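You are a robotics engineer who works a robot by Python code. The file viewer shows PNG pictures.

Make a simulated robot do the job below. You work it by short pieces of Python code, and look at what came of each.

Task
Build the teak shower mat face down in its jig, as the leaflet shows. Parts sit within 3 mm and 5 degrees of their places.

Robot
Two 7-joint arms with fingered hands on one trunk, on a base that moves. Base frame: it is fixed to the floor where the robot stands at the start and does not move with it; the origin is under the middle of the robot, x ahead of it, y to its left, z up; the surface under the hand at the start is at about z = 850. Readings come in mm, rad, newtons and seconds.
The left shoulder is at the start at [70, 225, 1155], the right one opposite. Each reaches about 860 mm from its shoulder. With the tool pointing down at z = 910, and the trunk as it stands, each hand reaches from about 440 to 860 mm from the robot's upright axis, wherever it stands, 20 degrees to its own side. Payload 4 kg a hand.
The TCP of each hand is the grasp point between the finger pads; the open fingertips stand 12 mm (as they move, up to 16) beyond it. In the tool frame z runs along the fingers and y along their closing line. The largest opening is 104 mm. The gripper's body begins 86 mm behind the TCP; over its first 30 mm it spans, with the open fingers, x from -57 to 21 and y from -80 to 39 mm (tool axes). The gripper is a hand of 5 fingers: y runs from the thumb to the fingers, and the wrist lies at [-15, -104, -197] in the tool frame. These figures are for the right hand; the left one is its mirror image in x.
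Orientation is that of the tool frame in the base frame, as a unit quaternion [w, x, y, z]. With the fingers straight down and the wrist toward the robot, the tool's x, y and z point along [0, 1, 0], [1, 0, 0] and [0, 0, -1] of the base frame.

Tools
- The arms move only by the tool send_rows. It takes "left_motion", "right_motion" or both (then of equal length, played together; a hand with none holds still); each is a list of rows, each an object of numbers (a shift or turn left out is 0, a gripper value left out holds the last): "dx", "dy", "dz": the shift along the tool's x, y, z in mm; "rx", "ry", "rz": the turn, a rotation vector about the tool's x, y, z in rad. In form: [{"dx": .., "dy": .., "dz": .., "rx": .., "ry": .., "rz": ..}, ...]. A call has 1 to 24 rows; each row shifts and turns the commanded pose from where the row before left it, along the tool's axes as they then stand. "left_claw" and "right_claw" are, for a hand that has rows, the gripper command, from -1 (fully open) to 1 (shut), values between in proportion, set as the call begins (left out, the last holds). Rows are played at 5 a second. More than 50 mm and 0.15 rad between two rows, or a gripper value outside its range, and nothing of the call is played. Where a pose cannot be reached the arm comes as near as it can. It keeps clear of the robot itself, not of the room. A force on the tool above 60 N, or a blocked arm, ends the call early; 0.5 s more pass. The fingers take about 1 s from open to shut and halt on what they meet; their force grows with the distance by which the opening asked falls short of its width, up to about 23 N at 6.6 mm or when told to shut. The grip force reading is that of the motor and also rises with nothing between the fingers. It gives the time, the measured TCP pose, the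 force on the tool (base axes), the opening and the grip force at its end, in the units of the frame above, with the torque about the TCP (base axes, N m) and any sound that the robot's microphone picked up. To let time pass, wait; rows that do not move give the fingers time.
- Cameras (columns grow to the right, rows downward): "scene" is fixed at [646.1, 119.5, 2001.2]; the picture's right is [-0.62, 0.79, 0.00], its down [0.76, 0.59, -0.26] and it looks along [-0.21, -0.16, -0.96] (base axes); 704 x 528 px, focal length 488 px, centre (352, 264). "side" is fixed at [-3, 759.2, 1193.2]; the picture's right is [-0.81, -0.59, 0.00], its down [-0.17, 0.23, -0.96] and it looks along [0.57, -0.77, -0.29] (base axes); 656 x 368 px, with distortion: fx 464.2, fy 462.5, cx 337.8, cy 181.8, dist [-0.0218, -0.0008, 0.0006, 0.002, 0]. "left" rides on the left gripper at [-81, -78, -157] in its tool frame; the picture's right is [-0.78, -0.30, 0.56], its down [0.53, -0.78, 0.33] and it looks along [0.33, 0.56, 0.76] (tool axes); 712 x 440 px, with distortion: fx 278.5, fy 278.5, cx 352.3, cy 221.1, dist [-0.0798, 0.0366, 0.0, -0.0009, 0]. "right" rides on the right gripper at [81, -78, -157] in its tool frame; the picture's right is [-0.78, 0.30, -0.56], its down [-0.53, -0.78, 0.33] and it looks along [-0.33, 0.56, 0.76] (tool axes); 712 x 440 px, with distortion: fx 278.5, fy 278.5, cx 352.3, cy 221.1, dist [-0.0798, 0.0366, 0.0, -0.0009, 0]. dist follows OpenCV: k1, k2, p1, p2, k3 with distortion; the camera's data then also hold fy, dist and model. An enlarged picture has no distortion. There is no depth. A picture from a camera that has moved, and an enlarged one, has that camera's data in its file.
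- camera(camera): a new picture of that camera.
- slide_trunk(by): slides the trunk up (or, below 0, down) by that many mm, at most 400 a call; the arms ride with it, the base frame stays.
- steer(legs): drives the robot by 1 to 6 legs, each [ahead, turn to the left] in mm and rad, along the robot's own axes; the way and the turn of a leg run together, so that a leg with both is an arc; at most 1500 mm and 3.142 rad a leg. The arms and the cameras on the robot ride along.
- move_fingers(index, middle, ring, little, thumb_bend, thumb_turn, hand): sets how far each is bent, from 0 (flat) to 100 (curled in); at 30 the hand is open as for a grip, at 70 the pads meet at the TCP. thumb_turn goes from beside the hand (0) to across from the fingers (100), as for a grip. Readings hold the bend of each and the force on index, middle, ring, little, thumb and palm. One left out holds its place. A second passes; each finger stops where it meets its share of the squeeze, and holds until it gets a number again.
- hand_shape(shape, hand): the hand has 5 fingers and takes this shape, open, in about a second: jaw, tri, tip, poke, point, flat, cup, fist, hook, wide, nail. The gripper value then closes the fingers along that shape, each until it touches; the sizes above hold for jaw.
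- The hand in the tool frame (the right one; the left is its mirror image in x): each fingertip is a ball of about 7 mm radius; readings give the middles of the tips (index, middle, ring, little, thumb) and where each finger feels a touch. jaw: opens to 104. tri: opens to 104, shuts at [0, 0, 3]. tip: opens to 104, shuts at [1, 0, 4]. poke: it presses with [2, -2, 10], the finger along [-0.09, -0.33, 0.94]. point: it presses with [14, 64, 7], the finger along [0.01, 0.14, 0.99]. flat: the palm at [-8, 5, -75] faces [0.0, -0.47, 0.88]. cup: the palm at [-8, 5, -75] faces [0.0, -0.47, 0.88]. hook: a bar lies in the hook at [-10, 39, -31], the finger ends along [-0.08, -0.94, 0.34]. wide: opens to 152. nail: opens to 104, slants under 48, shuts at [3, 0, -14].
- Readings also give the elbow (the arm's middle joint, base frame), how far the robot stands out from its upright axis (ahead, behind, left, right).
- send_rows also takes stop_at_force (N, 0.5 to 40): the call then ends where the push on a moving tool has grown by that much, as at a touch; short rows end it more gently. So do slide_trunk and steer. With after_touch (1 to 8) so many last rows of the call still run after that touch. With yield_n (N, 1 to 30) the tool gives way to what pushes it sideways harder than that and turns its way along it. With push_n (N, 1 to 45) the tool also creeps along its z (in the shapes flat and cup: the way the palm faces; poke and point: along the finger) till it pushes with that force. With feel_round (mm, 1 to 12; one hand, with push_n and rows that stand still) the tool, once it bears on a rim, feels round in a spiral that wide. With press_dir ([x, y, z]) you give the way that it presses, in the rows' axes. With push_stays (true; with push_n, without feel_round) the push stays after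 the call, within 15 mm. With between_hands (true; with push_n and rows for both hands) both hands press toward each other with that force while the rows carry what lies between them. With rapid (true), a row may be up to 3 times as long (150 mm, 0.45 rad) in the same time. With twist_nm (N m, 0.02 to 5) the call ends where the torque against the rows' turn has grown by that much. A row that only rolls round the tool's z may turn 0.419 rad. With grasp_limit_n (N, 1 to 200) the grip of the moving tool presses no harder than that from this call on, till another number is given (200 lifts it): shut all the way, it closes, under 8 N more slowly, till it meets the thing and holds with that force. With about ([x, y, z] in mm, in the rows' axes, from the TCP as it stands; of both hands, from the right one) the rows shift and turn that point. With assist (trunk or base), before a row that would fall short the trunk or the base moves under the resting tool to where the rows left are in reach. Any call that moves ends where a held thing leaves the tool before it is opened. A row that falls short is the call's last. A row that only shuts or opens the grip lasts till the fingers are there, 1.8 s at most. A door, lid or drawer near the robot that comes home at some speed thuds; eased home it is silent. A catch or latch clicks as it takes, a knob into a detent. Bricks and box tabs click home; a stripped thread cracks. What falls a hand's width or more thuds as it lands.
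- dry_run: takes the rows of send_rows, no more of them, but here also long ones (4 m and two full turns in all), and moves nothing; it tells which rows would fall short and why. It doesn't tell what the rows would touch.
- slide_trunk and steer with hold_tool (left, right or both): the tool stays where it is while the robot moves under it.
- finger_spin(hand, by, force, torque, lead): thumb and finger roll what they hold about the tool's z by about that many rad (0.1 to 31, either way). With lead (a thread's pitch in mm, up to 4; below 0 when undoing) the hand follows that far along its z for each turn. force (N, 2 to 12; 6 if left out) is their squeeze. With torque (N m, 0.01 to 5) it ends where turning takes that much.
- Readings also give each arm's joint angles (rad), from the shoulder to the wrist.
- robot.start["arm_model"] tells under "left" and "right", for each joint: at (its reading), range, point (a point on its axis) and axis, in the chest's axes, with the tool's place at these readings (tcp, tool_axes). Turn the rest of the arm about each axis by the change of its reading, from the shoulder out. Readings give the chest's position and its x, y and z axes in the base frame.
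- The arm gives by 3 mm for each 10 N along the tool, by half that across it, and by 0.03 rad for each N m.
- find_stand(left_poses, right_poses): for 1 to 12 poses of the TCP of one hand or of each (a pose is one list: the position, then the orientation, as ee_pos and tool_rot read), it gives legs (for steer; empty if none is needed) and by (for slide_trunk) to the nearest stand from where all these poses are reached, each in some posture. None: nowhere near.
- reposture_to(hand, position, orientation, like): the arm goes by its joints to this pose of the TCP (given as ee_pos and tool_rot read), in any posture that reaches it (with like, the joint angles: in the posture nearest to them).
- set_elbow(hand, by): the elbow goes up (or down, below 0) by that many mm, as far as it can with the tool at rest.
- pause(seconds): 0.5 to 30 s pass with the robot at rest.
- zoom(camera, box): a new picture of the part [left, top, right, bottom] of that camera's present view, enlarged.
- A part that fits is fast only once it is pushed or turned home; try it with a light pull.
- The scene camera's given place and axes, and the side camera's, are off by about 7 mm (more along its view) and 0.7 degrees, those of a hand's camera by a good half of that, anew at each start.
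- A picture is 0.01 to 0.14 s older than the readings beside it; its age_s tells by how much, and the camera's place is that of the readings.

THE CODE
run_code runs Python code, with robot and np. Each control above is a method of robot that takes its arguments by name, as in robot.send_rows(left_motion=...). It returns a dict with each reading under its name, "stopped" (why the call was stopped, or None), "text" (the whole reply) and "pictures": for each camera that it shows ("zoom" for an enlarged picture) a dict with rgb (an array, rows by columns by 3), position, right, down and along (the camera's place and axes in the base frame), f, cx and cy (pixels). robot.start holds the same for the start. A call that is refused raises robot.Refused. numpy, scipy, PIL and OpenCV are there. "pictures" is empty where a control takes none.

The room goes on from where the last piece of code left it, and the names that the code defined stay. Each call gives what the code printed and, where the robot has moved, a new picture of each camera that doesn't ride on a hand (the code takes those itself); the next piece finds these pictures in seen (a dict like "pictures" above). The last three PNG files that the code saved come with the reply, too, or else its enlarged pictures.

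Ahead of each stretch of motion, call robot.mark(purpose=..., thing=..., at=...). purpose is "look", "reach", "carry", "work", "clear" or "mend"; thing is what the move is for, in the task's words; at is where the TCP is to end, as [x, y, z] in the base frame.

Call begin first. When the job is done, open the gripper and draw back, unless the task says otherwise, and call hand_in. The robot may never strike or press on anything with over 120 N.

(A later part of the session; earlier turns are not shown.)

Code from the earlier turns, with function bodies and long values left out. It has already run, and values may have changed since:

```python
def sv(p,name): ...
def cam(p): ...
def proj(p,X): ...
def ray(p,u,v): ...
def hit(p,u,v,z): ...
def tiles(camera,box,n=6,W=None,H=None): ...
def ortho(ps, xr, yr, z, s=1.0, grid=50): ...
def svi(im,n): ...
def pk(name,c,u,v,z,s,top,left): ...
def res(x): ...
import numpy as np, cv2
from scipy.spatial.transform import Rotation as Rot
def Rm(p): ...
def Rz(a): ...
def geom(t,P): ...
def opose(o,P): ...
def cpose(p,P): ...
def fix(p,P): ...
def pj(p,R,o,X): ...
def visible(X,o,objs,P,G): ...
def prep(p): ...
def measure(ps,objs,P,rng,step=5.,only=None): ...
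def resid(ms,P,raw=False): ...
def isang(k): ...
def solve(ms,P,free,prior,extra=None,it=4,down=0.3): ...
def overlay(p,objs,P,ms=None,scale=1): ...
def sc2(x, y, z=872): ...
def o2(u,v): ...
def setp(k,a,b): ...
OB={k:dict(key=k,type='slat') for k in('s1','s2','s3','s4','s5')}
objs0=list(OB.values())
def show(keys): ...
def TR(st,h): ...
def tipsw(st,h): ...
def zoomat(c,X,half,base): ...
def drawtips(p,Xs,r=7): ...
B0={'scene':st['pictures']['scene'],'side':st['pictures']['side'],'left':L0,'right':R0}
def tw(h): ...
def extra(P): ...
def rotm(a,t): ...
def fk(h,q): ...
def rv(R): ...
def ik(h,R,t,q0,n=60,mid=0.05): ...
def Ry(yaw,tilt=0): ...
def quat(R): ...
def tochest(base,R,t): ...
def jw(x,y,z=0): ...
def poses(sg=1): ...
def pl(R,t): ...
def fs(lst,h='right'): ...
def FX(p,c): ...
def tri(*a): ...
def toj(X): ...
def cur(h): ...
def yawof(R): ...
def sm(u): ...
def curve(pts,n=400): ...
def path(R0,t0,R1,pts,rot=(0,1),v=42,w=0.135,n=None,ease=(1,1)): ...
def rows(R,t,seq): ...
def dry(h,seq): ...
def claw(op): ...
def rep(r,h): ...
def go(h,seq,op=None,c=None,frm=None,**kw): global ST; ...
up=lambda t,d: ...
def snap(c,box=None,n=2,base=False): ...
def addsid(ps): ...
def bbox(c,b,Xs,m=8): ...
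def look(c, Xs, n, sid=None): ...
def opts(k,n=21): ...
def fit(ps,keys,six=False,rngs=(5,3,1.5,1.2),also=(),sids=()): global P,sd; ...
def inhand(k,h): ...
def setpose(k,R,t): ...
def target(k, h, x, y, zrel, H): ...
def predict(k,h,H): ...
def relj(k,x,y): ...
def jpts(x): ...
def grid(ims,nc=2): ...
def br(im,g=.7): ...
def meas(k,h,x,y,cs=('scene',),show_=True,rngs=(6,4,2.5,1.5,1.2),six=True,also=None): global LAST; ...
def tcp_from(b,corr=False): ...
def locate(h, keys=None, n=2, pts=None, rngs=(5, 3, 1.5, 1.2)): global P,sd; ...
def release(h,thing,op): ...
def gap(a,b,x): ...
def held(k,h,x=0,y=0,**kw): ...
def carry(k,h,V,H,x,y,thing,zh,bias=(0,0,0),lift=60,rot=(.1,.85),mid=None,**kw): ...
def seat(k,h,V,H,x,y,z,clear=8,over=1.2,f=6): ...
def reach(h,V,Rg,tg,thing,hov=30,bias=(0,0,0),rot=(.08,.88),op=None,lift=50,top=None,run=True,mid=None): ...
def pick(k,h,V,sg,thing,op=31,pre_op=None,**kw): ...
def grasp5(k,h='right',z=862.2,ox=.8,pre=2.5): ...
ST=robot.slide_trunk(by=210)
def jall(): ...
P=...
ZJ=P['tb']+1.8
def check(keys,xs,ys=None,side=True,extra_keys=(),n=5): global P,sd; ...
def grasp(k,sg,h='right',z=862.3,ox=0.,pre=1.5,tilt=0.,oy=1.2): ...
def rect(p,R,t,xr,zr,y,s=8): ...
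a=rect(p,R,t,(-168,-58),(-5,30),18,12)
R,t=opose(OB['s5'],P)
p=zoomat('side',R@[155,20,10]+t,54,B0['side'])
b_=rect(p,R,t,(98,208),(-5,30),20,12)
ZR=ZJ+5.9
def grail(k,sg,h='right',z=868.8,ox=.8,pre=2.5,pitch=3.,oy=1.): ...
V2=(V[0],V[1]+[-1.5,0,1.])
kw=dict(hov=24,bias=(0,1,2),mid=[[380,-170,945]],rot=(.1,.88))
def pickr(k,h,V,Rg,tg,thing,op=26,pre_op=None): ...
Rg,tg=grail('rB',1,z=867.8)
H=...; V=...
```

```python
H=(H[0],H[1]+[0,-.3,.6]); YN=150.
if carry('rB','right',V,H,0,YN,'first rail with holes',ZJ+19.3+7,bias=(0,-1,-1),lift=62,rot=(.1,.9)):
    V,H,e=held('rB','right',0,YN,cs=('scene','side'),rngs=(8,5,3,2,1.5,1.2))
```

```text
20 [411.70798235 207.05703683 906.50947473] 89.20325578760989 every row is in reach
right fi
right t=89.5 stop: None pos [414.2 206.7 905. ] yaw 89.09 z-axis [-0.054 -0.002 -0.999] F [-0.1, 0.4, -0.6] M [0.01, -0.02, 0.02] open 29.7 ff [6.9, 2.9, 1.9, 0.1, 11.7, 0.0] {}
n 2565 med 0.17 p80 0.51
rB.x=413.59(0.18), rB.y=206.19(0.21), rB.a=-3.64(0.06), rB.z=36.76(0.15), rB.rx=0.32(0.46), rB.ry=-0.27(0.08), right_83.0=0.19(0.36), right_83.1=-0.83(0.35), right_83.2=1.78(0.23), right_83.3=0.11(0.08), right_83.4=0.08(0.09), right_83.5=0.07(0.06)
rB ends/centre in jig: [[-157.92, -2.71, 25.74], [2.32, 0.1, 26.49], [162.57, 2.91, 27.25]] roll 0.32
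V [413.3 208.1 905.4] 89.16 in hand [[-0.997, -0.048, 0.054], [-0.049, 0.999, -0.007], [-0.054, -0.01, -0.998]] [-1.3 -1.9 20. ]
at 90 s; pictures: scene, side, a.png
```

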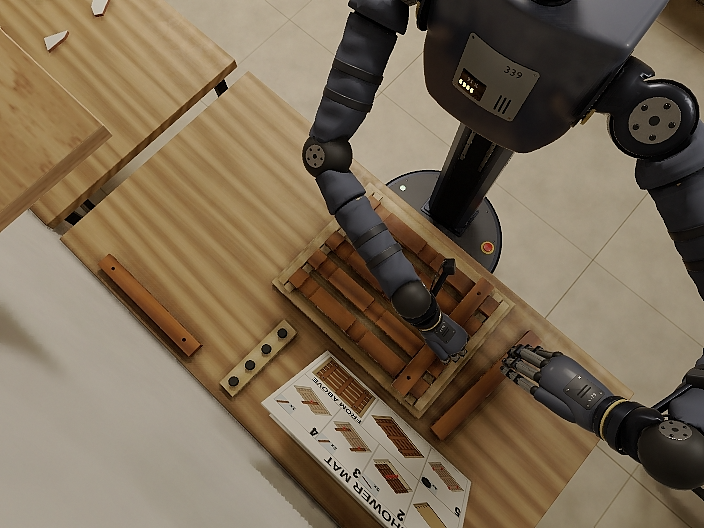

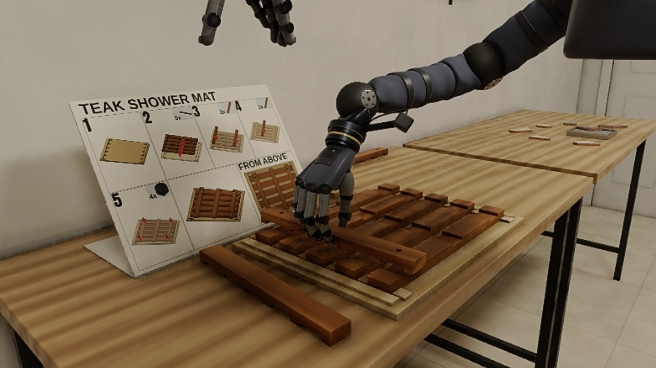

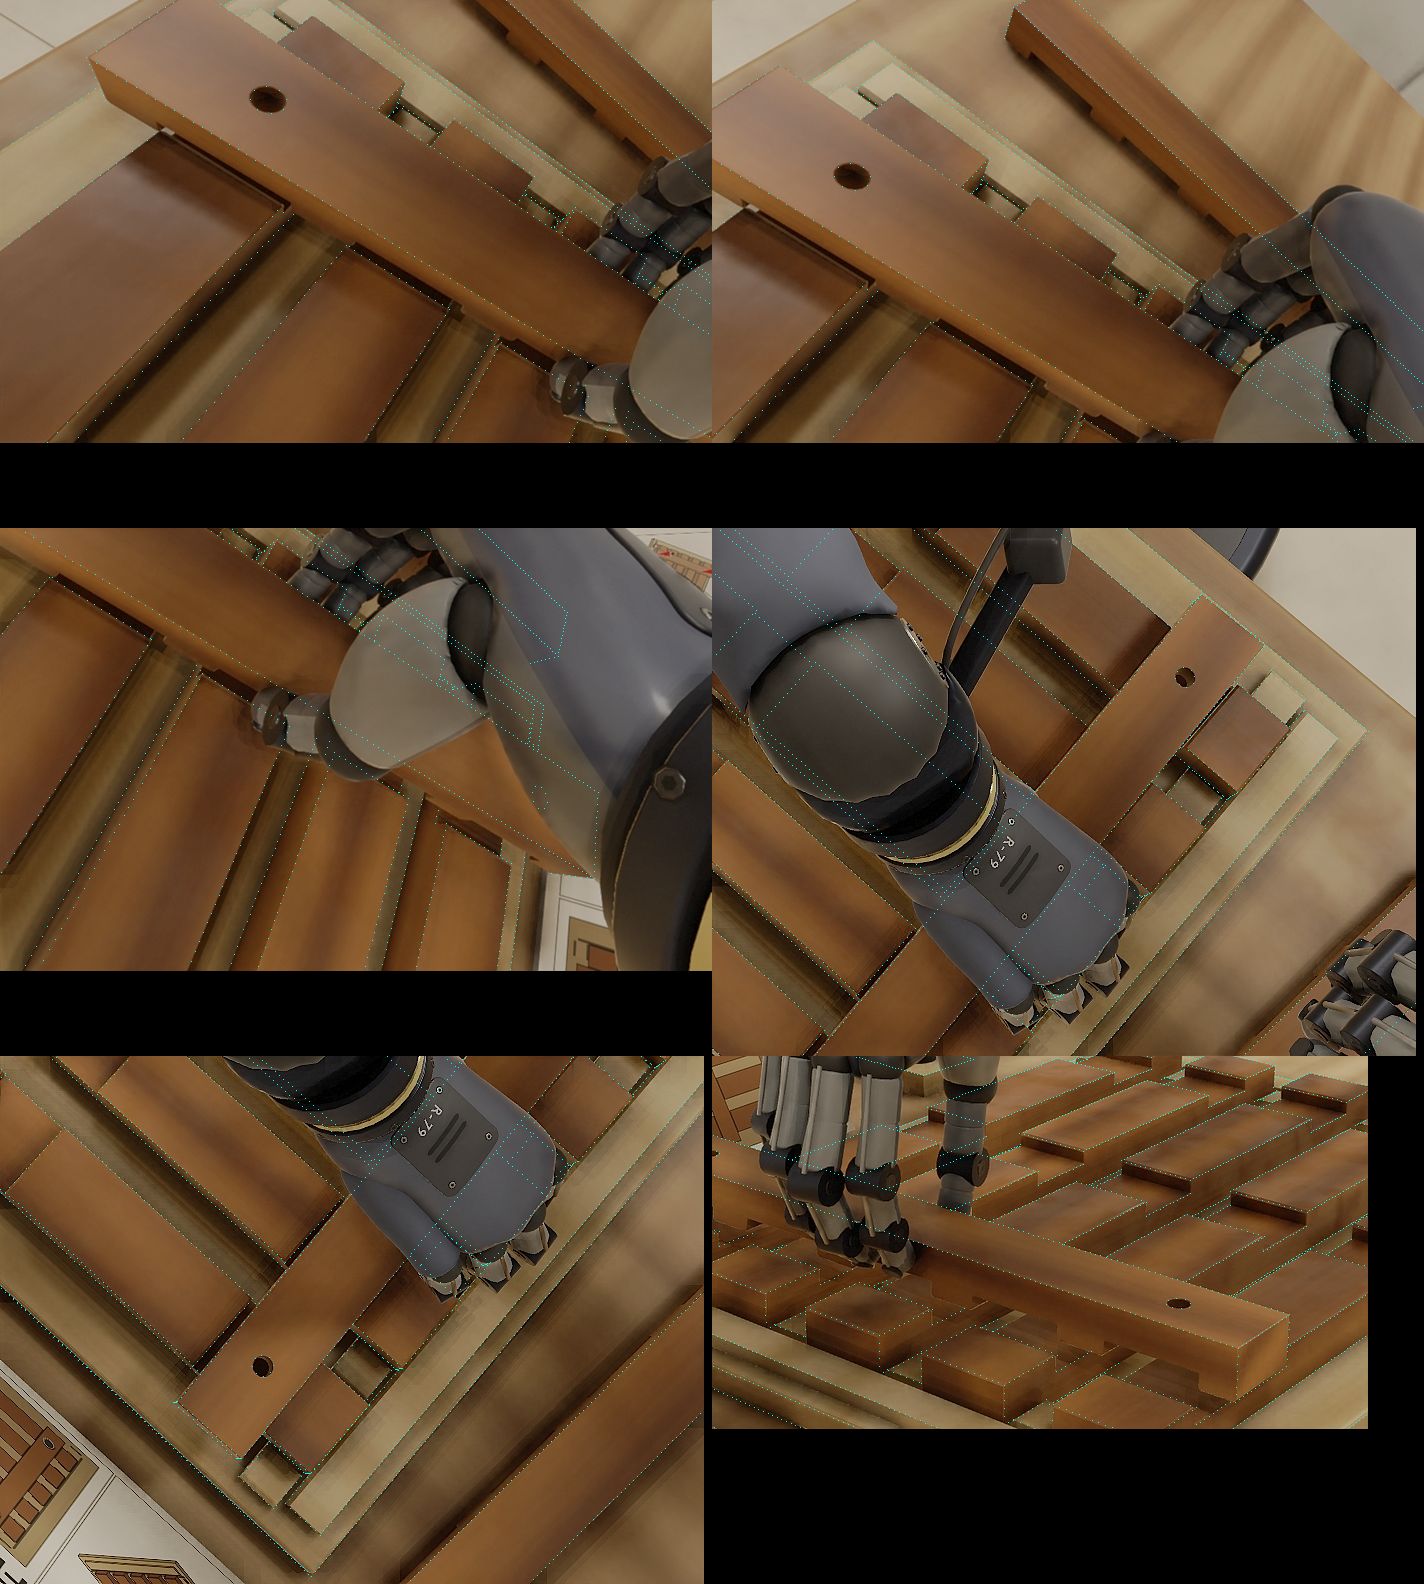

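```python
def adjust(k,h,V,H,x,y,z,da=0.,n=2,guard=None,mid=.5,**kw):
    Rh,th=target(k,h,x,y,z,H); Rh=Rz(np.radians(da))@Rh; dz=V[1][2]-th[2]
    seq=[(Rh,up(th,dz*mid*(1-i/(n-1)))) for i in range(n)]
    go(h,seq,frm=V,**({'stop_at_force':guard} if guard else {}),**kw); setpose(k,Rh@H[0],Rh@H[1]+th); return Rh,th
adjust('rB','right',V,H,.15,YN,P['tb']+16.,da=-.1,n=3,mid=.7,guard=5)
V,H,e=held('rB','right',0,YN,cs=('scene','side'),show_=False)
svi(br(grid([overlay(p,[OB['rB']],P) for p in LAST[0] if p['cam']!='scene'])),'a.png')
```

```text
right t=90.6 stop: None pos [411.7 208.8 894.3] yaw 88.29 z-axis [-0.06  -0.005 -0.998] F [0.1, -0.6, -1.5] M [0.03, 0.01, -0.03] open 29.4 ff [7.0, 3.2, 2.0, 0.1, 12.0, 0.0] {}
n 2487 med 0.16 p80 0.51
rB.x=411.12(0.18), rB.y=207.48(0.20), rB.a=-5.39(0.06), rB.z=26.40(0.14), rB.rx=-0.81(0.44), rB.ry=-0.19(0.07), right_86.0=-0.58(0.35), right_86.1=-0.77(0.34), right_86.2=1.46(0.22), right_86.3=0.02(0.08), right_86.4=0.03(0.09), right_86.5=0.10(0.06)
rB ends/centre in jig: [[-160.49, 3.28, 15.59], [-0.24, 1.18, 16.13], [160.02, -0.91, 16.67]] roll -0.81
V [411.2 209.7 895. ] 88.22 in hand [[-0.996, -0.063, 0.061], [-0.063, 0.998, 0.007], [-0.061, 0.003, -0.998]] [-1.2 -2.1 20. ]
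at 91 s; pictures: scene, side, a.png
```

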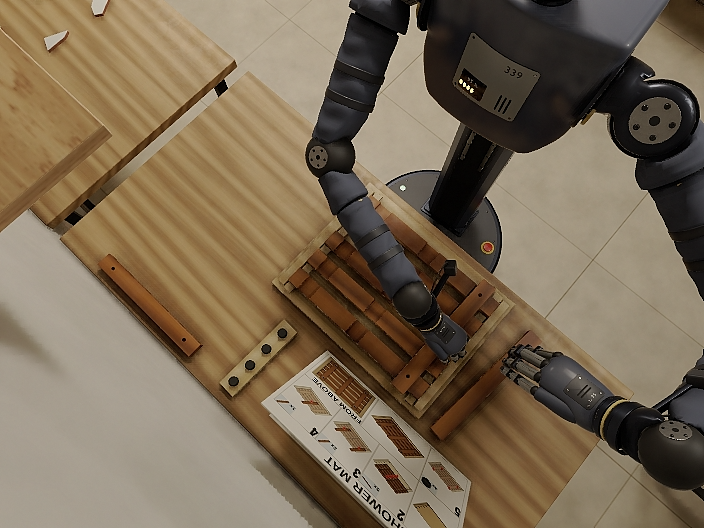

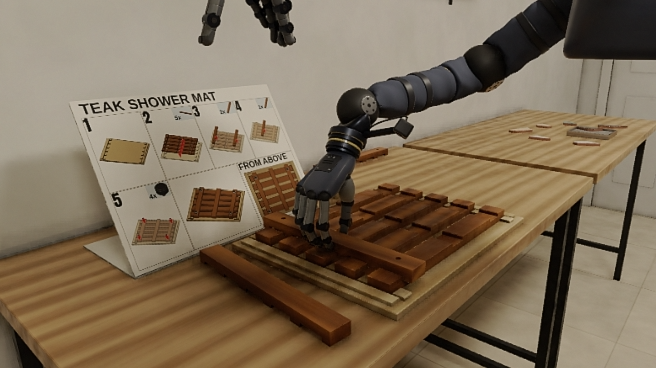

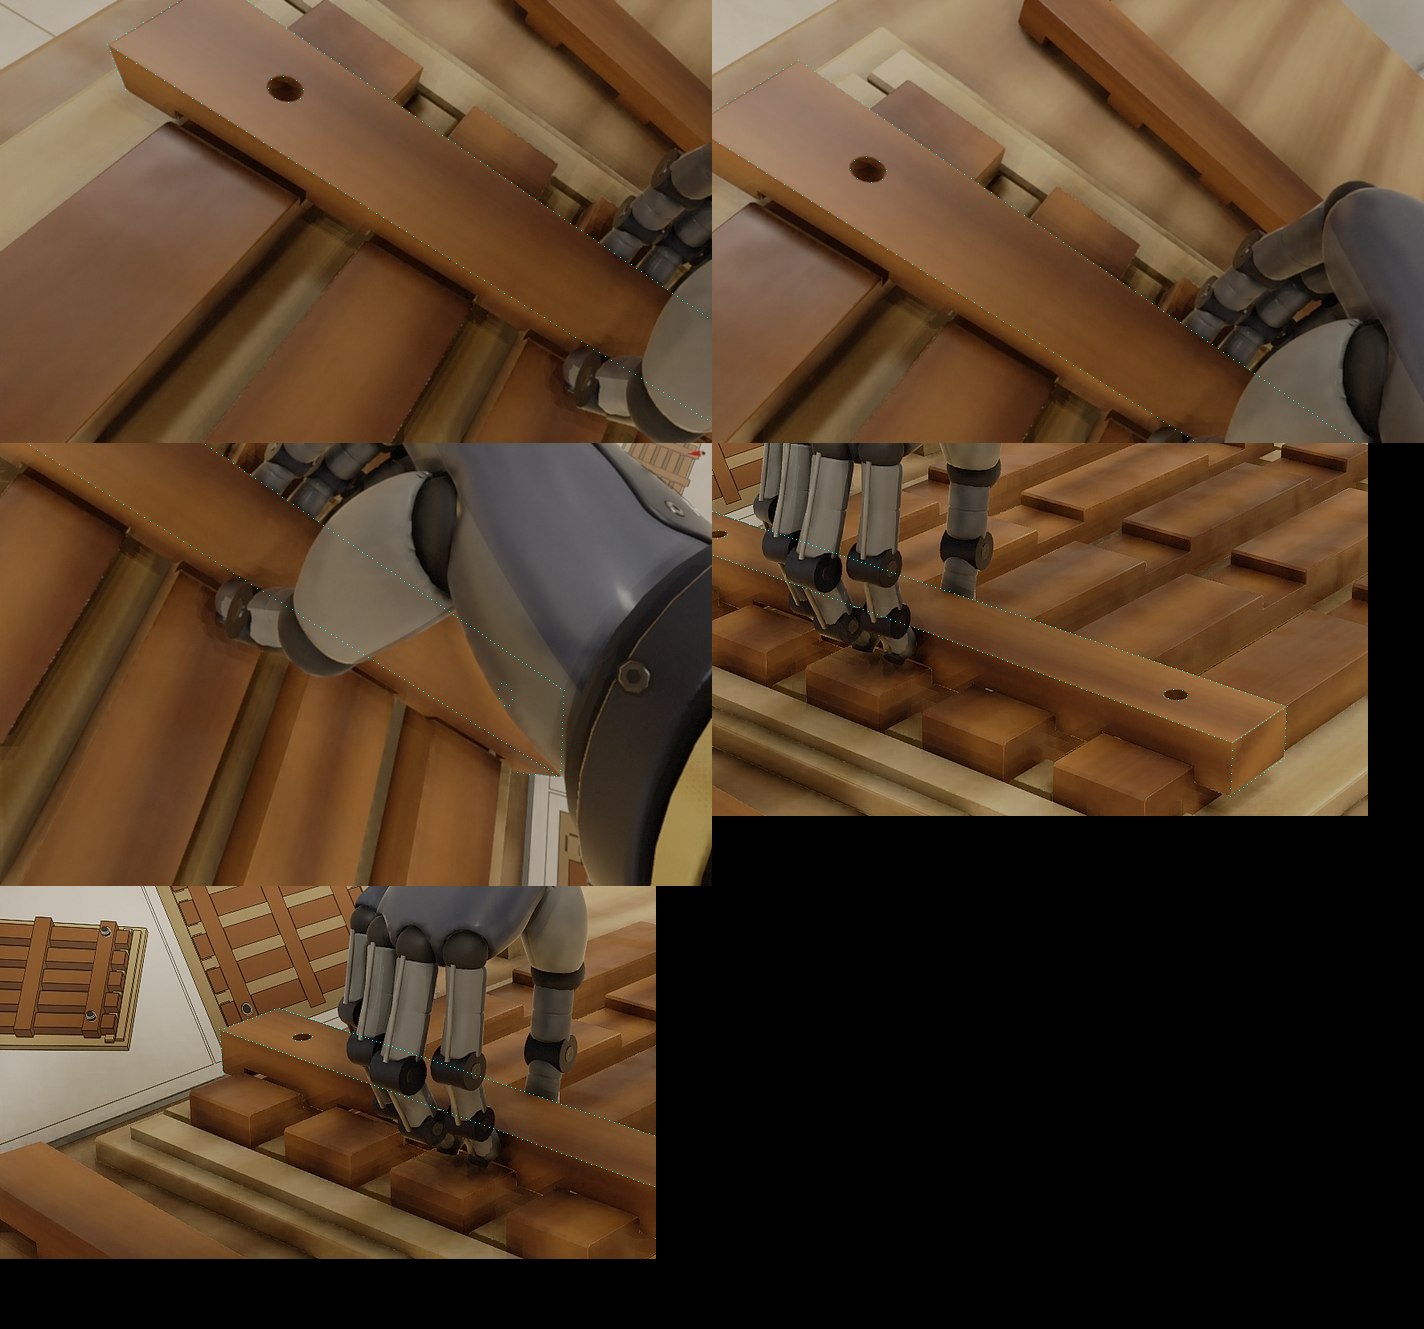

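```python
def creep(k,h,V,H,x,y,z,da=0.,n=3,gain=1.,guard=None,**kw):
    Rh,th=target(k,h,x,y,z,H); Rh=Rz(np.radians(da))@Rh; d=rv(Rh@V[0].T)*gain
    us=np.linspace(0,1,n+1)[1:]
    seq=[(Rot.from_rotvec(d*sm(u)).as_matrix()@V[0],np.r_[(V[1]+(th-V[1])*sm(u))[:2],V[1][2]+(th[2]-V[1][2])*u*u]) for u in us]
    go(h,seq,frm=V,**({'stop_at_force':guard} if guard else {}),**kw); setpose(k,seq[-1][0]@H[0],seq[-1][0]@H[1]+th); return seq[-1]
creep('rB','right',V,H,.15,YN,P['tb']+15.,da=-.1,gain=.8,guard=5)
V,H,e=held('rB','right',0,YN,cs=('scene','side'),show_=False)
svi(br(grid([overlay(p,[OB['rB']],P) for p in LAST[0] if p['cam']=='side'])),'a.png')
```

```text
right t=91.7 stop: None pos [414.1 206.2 893.9] yaw 88.16 z-axis [-0.06   0.005 -0.998] F [-0.7, 0.3, -0.1] M [0.03, -0.05, 0.03] open 28.5 ff [5.5, 3.9, 1.3, 0.0, 9.1, 0.1] {}
n 2539 med 0.17 p80 0.52
rB.x=411.62(0.18), rB.y=206.18(0.20), rB.a=-4.96(0.06), rB.z=25.25(0.14), rB.rx=-0.22(0.44), rB.ry=0.08(0.07), right_89.0=-0.52(0.35), right_89.1=-0.90(0.34), right_89.2=1.13(0.22), right_89.3=0.10(0.08), right_89.4=-0.09(0.09), right_89.5=0.07(0.06)
rB ends/centre in jig: [[-159.9, 0.81, 15.22], [0.37, -0.07, 14.99], [160.64, -0.96, 14.76]] roll -0.22
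V [411.8 208.  894.3] 88.24 in hand [[-0.997, -0.056, 0.058], [-0.056, 0.998, 0.007], [-0.058, 0.004, -0.998]] [-1.1 -1.9 20.5]
at 92 s; pictures: scene, side, a.png
```

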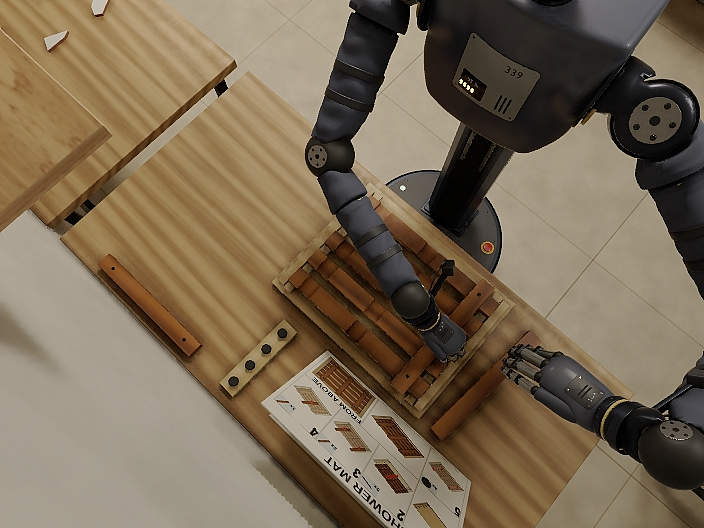

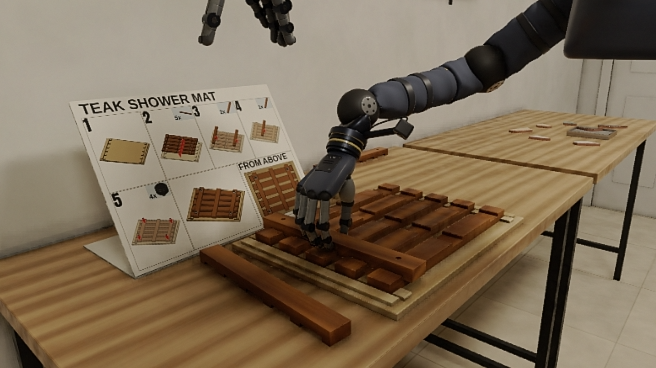

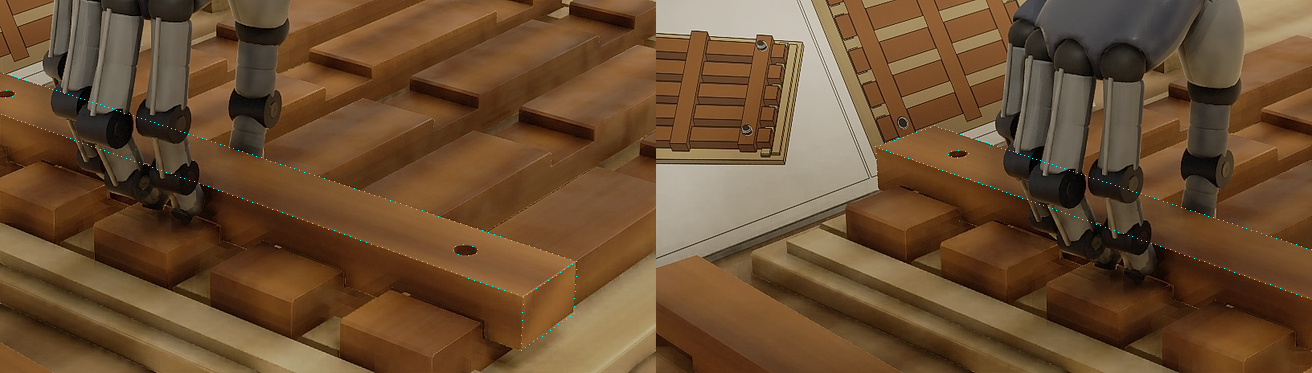

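```python
V2=(V[0],V[1]+[-.2,0,-1.8])
go('right',[V2],frm=V,stop_at_force=8)
go('right',[cur('right')],op=42)
P['rB.z']-=1
e0=dict(P); ps,es=check(['rB'],[0],[YN])
svi(br(grid([overlay(p,[OB['rB']],P) for p in ps if p['cam']=='side'])),'a.png')
```

```text
right t=92.4 stop: None pos [414.2 206.2 893.5] yaw 88.27 z-axis [-0.058  0.009 -0.998] F [-1.1, 1.0, 3.5] M [0.03, -0.01, 0.0] open 29.2 ff [5.8, 5.4, 1.2, 0.0, 11.5, 0.0] {}
right t=94.8 stop: None pos [414.3 206.4 894.1] yaw 88.27 z-axis [-0.058  0.009 -0.998] F [0.4, -0.7, 2.5] M [0.06, -0.04, -0.02] open 43.2 ff [0.0, 2.2, 0.0, 0.0, 0.0, 0.0] {}
n 246 0.28 0.71
rB ends/centre in jig: [[-159.43, 0.35, 7.49], [0.79, -0.59, 11.39], [161.01, -1.54, 15.28]] roll -1.14
at 95 s; pictures: scene, side, a.png
```

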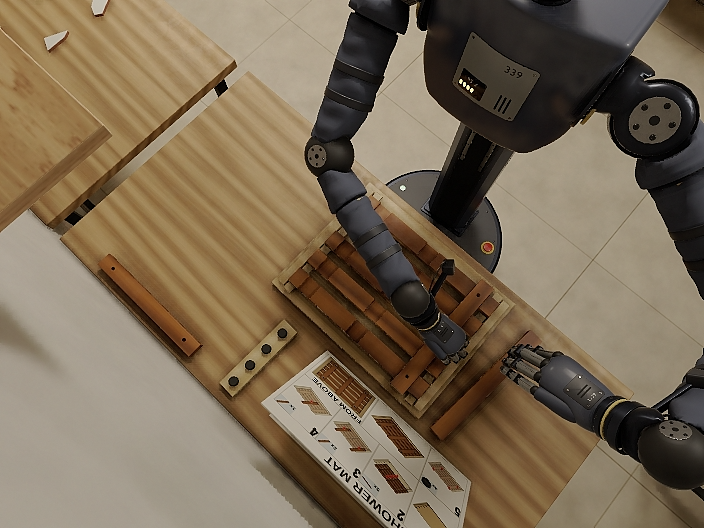

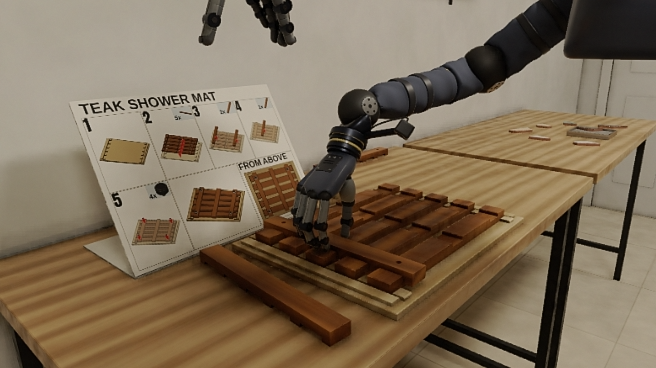

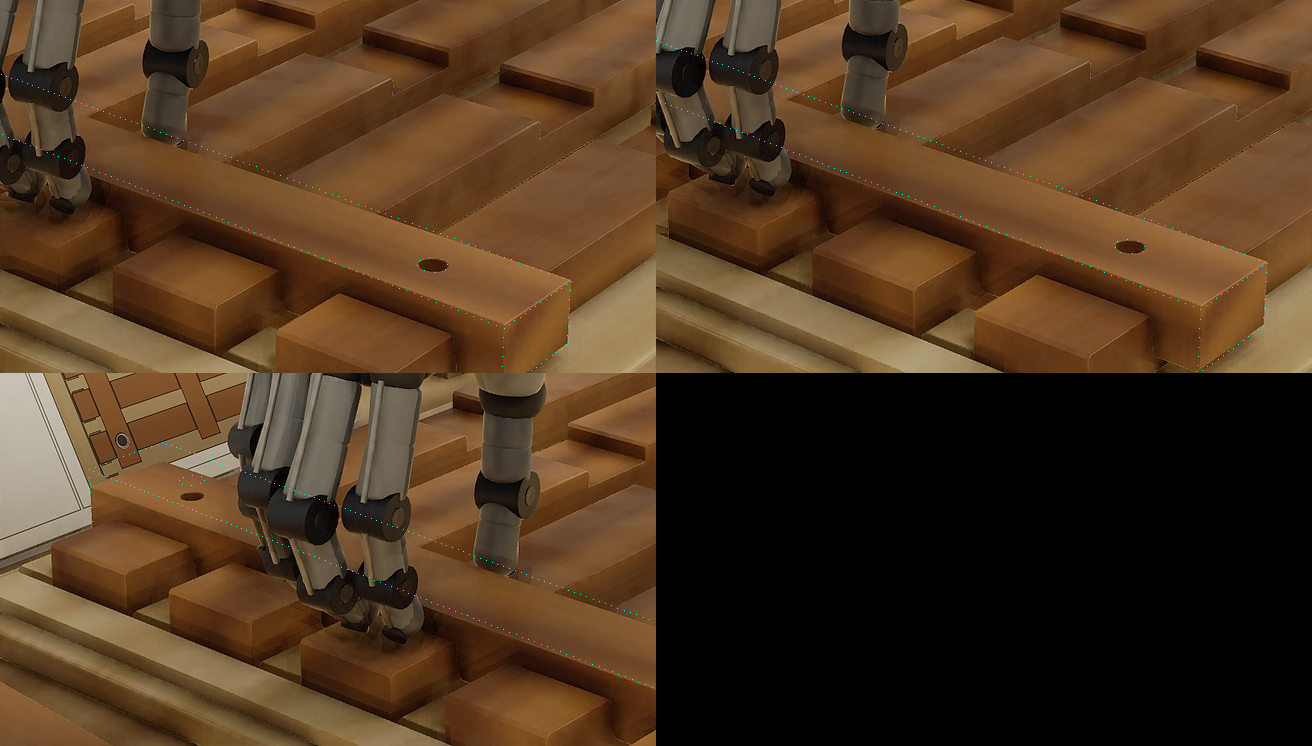

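```python
setpose('rB',Rz(P['j.a']),jw(.15,YN,P['z0']+ZR))
ps,es=check(['rB'],[0],[YN])
svi(br(grid([overlay(p,[OB['rB']],P) for p in ps if p['cam']=='side'])),'a.png')
R,t=opose(OB['rB'],P); p=zoomat('side',R@[-110,18,10]+t,55,B0['side']); svi(rect(p,R,t,(-168,-58),(-10,30),18,12),'b.png')
```

```text
n 282 0.1 0.32
rB ends/centre in jig: [[-160.16, 0.74, 8.27], [0.11, -0.03, 8.28], [160.38, -0.81, 8.29]] roll 0.02
at 95 s; pictures: a.png, b.png
```

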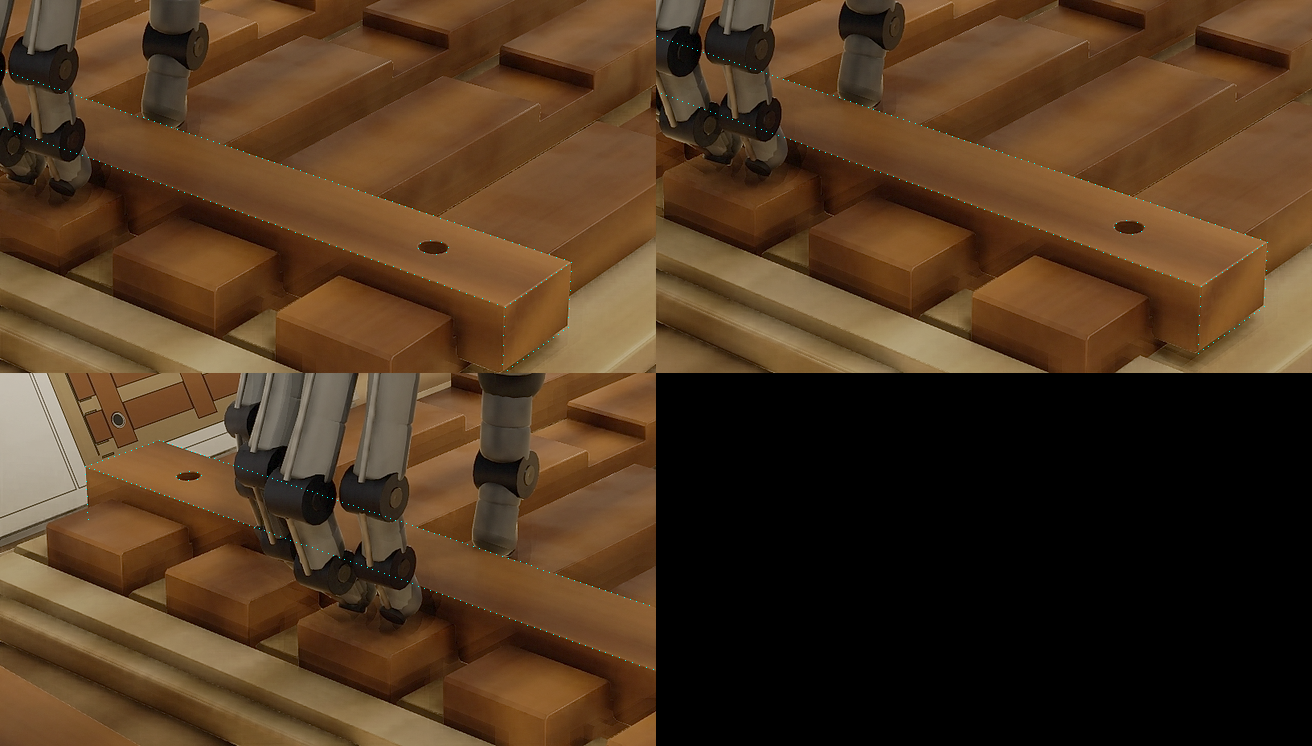

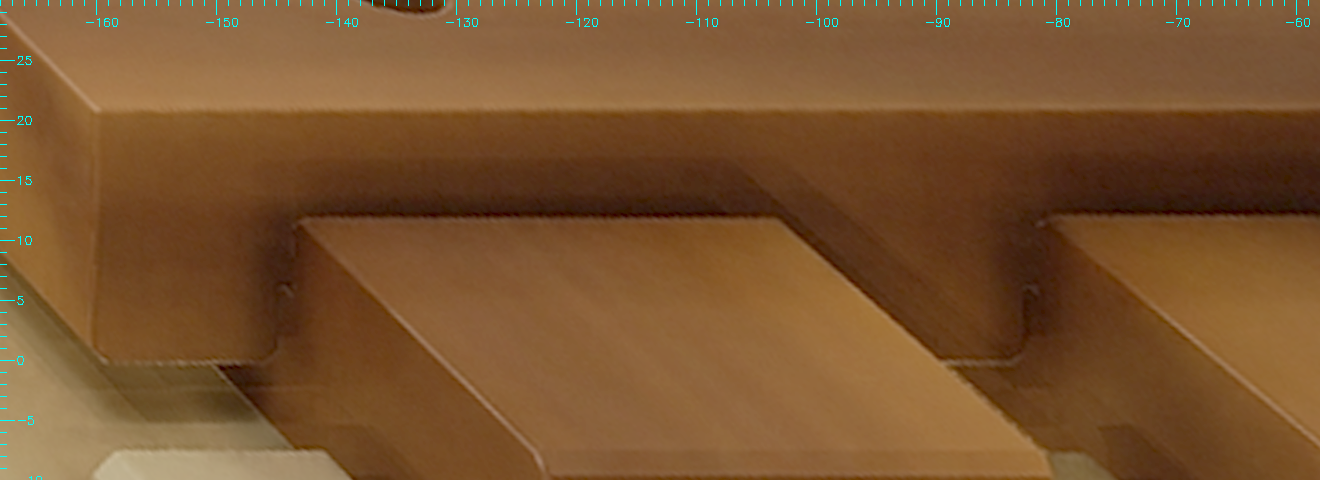

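```python
p=robot.zoom(camera='scene',box=[35,175,152,263])['pictures']['zoom']; p['cam']='scene'; PW=p
im=cv2.resize(br(p['rgb'],.6),None,fx=2,fy=2,interpolation=cv2.INTER_CUBIC)
for xw in(445,475,505):
    for y in np.arange(-1500,-1200,12):
        u,v=pj(p,*cpose(p,P),jw(xw,y,0))*2+.5
        cv2.circle(im,(int(u),int(v)),1,(0,255,255),-1)
    cv2.putText(im,str(xw),(int(u),int(v)),0,.5,(0,255,255),1)
svi(im,'a.png')
V,b,q=locate('right',pts=opts('rB'))
c=V[0]@[-10,40,-25]+V[1]; pk1=zoomat('side',c,54,B0['side']); pk2=zoomat('scene',c,58,B0['scene'])
def toolgrid(p,x):
    im=br(p['rgb'],.6).copy()
    for y in range(20,71,10):
        for z in range(-70,11,10):
            u,v=pj(p,*cpose(p,P),V[0]@[x,y,z]+V[1]); cv2.circle(im,(int(u),int(v)),1,(0,255,255) if y!=50 else (255,0,0),-1)
    return im
im=br(pk2['rgb'],.6).copy()
for y in(40,50,60):
    for x in range(-45,20,5):
        u,v=pj(pk2,*cpose(pk2,P),V[0]@[x,y,-35]+V[1]); cv2.circle(im,(int(u),int(v)),1,(0,255,255) if y!=50 else (255,0,0),-1)
svi(grid([toolgrid(pk1,-11),im]),'b.png')
```

```text
n 710 med 0.17 p80 0.44
right_96.0=-0.76(0.34), right_96.1=-0.29(0.30), right_96.2=0.80(0.19), right_96.3=0.11(0.07), right_96.4=0.03(0.09), right_96.5=0.06(0.05)
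vision tcp [412.1 208.1 894.4] 88.21 read [414.3 206.4 894.1]
at 95 s; pictures: a.png, b.png
```

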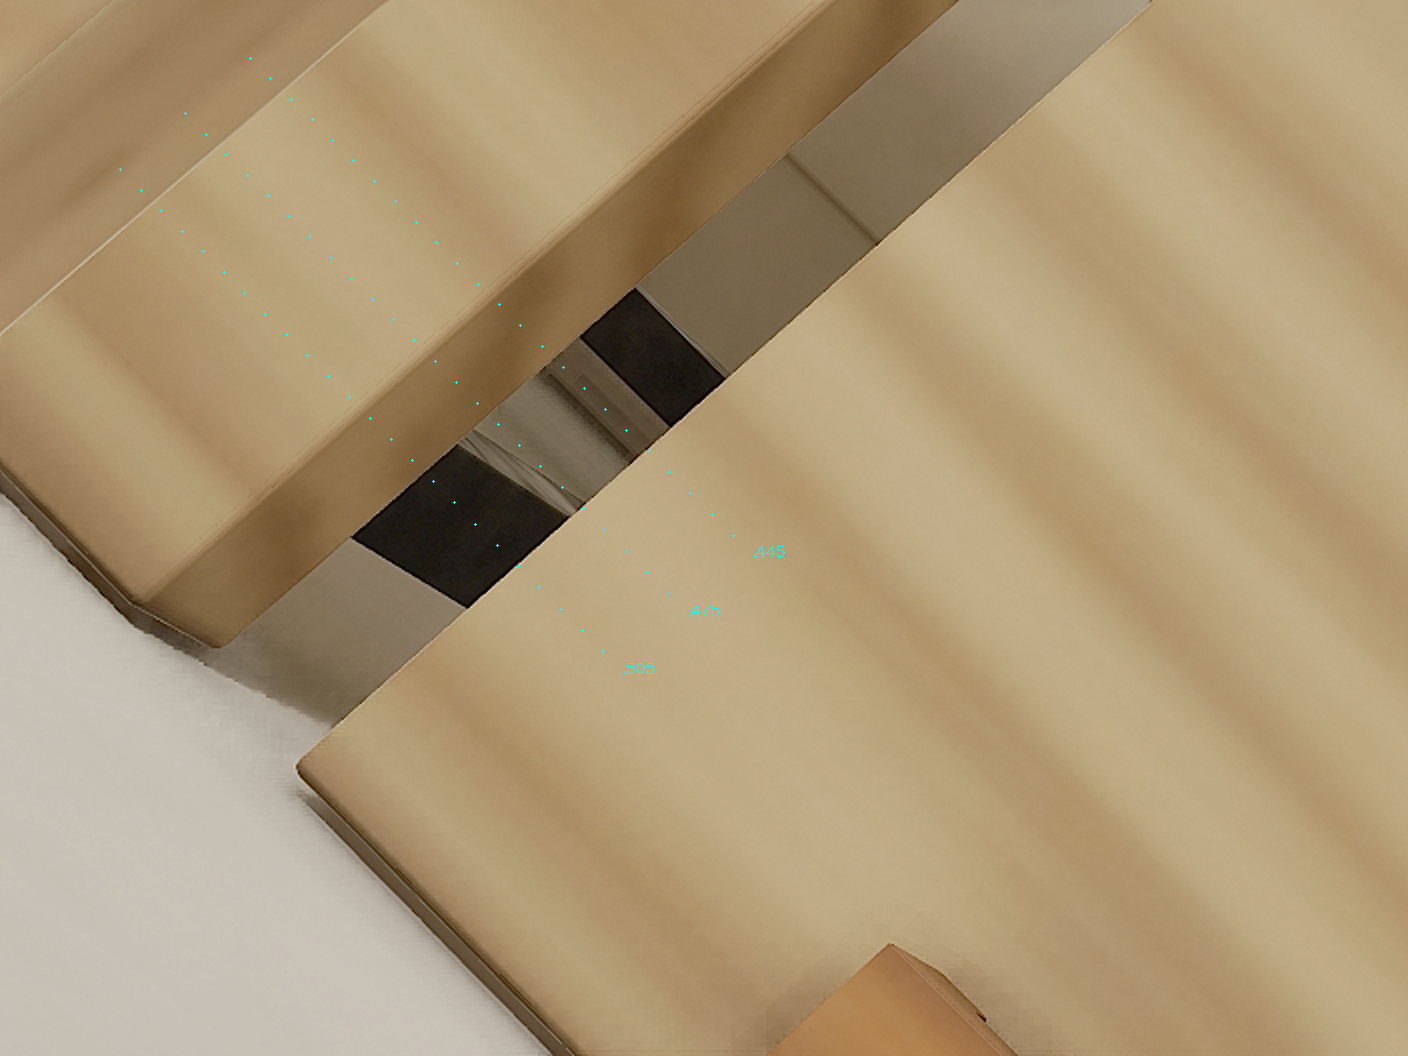

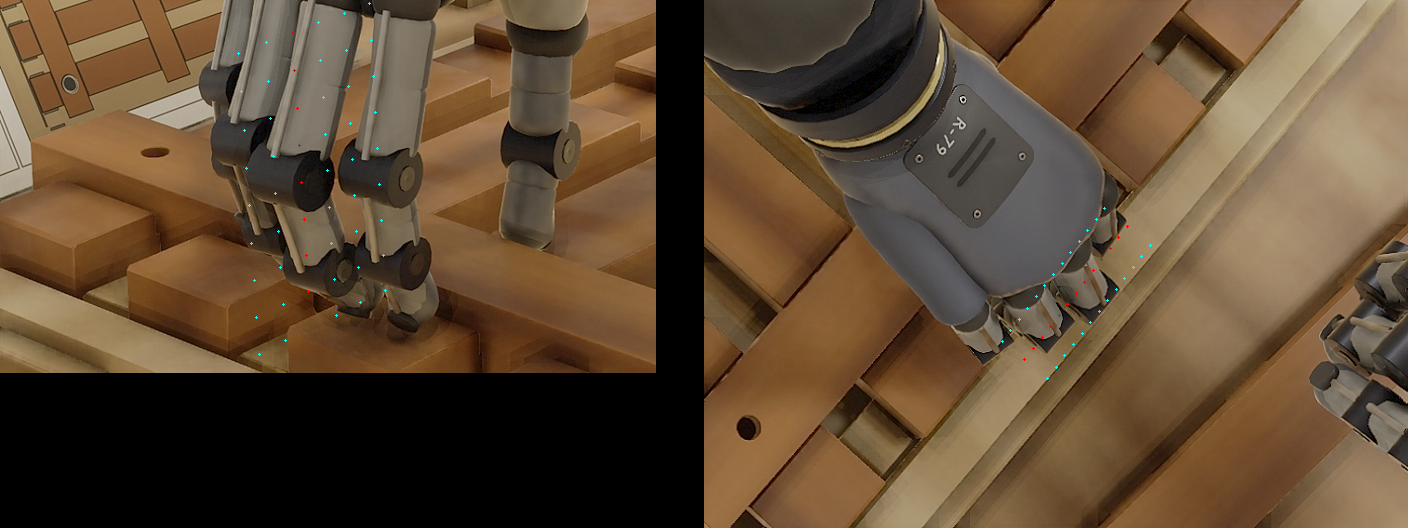

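```python
Rl,tl=cur('left')
for dz in(100,160): print('left',dz,dry('left',[(Rl,up(tl,dz))]).split('left fingertips')[0])
# drag pose: index tip over rail A's middle
Rd=Ry(np.degrees(P['rA.a'])-90+2.5)@rotm([0,1,0],np.radians(1.))
td=np.array([P['rA.x'],P['rA.y'],0])-Rd@np.array([1,29.5,0]); td[2]=P['z0']+P['rH']+13; print(td,toj(td))
for dz in(100,160):
    print(dz,dry('right',[(V[0],up(V[1],70)),(Rd,up(td,dz+20)),(Rd,up(td,dz)),(Rd,up(td,dz-13)+[-5,0,0])]).split('right fingertips')[0])
feet=np.array([Rz(P['ho.a'])@[x,0,0]+[P['ho.x'],P['ho.y'],0] for x in(-75,-25,25,75)]); print(feet,[toj(f).round() for f in feet])
for dz in(100,130,160,200):
    s=[(V[0],up(V[1],70)),(Ry(15),up(feet[3],930+dz)),(Ry(15),up(feet[3],872+dz))]
    q,e_,m,pts=ik('right',*tochest([0,0,0,1361],*s[-1]),ST['right_joint angles'])
    print('far foot',dz,dry('right',s).split('right fingertips')[0],round(e_,1),q.round(2))
```

```text
left 100 every row is in reach

left 160 every row is in reach

[ 741.73892782 -378.23046799  882.43267833] [ 376.70359231 -405.84327964  882.43267833]
100 every row is in reach

160 every row is in reach

[[ 631.93260149  -86.80007318    0.        ]
 [ 681.60576813  -92.50765728    0.        ]
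 [ 731.27893477  -98.21524137    0.        ]
 [ 780.9521014  -103.92282546    0.        ]] [array([ 244., -124.,    0.]), array([ 294., -126.,    0.]), array([ 344., -128.,    0.]), array([ 394., -129.,    0.])]
far foot 100 right hand would fall short: row 3 (row 3: the arm is stretched; short by 27.0 mm and 0.0 rad; the last pose is in reach with the trunk moved by -50.0 mm; with assist the robot looks for a place from which the rows are in reach)
 12.6 [ 1.24  0.   -1.4   0.26  1.32 -0.65  0.01]
far foot 130 every row is in reach
 0.0 [ 1.26 -0.02 -1.12  0.24  1.08 -0.73 -0.03]
far foot 160 every row is in reach
 0.0 [ 1.27  0.07 -1.15  0.44  1.03 -0.82  0.1 ]
far foot 200 every row is in reach
 0.0 [ 1.31  0.12 -1.16  0.56  1.02 -0.91  0.16]
at 95 s; pictures: scene, side
```

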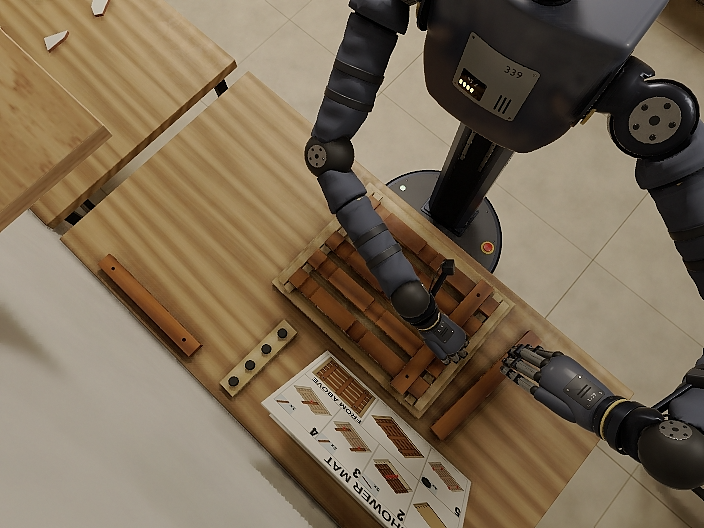

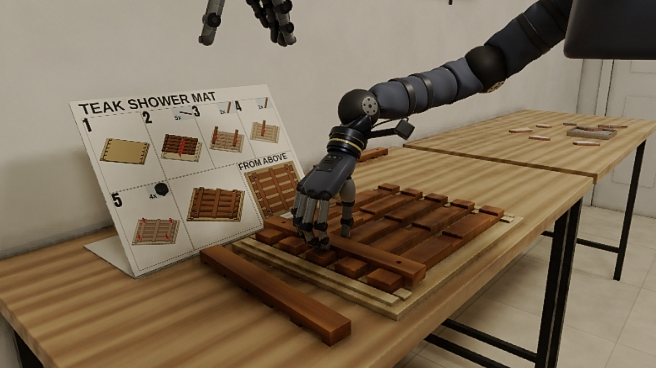

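```python
te=up(td,175+28)+[-5,0,0]
seq=path(*V,Rd,[up(V[1],55),[440,110,990],[600,-250,1075],te],rot=(.1,.9),v=46,w=.14)
d=robot.dry_run(right_motion=rows(*V,seq))['text']; print(len(seq),d[:100]); d2=dry('left',[(Rl,up(tl,175))]); print(d2[:60])
if d.startswith('every') and d2.startswith('every'):
    robot.mark(purpose='reach',thing='second rail with holes',at=[float(v) for v in td])
    go('right',seq,frm=V)
    if ST['stopped'] is None and np.linalg.norm(cur('right')[1]-te)<10:
        ST=robot.slide_trunk(by=-175,hold_tool='left'); rep(ST,'right'); rep(ST,'left'); print(ST['chest position'],ST['left_elbow'])
        V,b,q=locate('right',pts=opts('rA'),rngs=(7,5,3,1.5,1.2)); svi(br(overlay(b,objs0,P,scale=2)),'b.png')
        tips=np.array(ST['right_fingertips'])@V[0].T+V[1]; print([toj(t).round(1) for t in tips])
```

```text
19 every row is in reach
right fingertips at the last pose, as now bent (base frame): [[769.0, -373.0, 
every row is in reach
left fingertips at the last pose, as n
right t=99.0 stop: None pos [ 740.2 -379.2 1081.5] yaw -1.94 z-axis [-0.007  0.013 -1.   ] F [-0.9, -0.8, -0.9] M [-0.03, 0.01, -0.01] open 41.8 ff [0.0, 0.1, 0.0, 0.0, 0.1, 0.0] {}
right t=102.2 stop: None pos [ 740.9 -378.5  907.8] yaw -1.94 z-axis [-0.007  0.01  -1.   ] F [-0.1, 0.1, 0.2] M [-0.02, 0.0, 0.0] open 41.8 ff [0.0, 0.1, 0.0, 0.1, 0.1, 0.0] {}
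left t=102.2 stop: None pos [ 435.9  348.2 1207.7] yaw -99.98 z-axis [ 0.002 -0.002 -1.   ] F [0.0, 0.0, -0.5] M [0.02, -0.01, 0.01] open 104.0 ff [0.0, 0.0, 0.0, 0.0, 0.0, 0.1] {}
[1.1, -0.1, 1183.4] [234.3, 510.8, 1211.2]
n 98 med 0.11 p80 0.18
right_97.0=0.60(0.80), right_97.1=0.31(0.69), right_97.2=1.03(0.49), right_97.3=-0.01(0.14), right_97.4=0.04(0.15), right_97.5=-0.09(0.10)
vision tcp [ 740.6 -377.4  908. ] -1.86 read [ 740.9 -378.5  907.8]
[array([ 403.4, -397.4,  903.4]), array([ 404. , -414.6,  903.8]), array([ 404.4, -431.7,  907.2]), array([ 409.1, -445.6,  919.6]), array([ 346.8, -406.7,  905.6])]
at 102 s; pictures: scene, side, b.png
```

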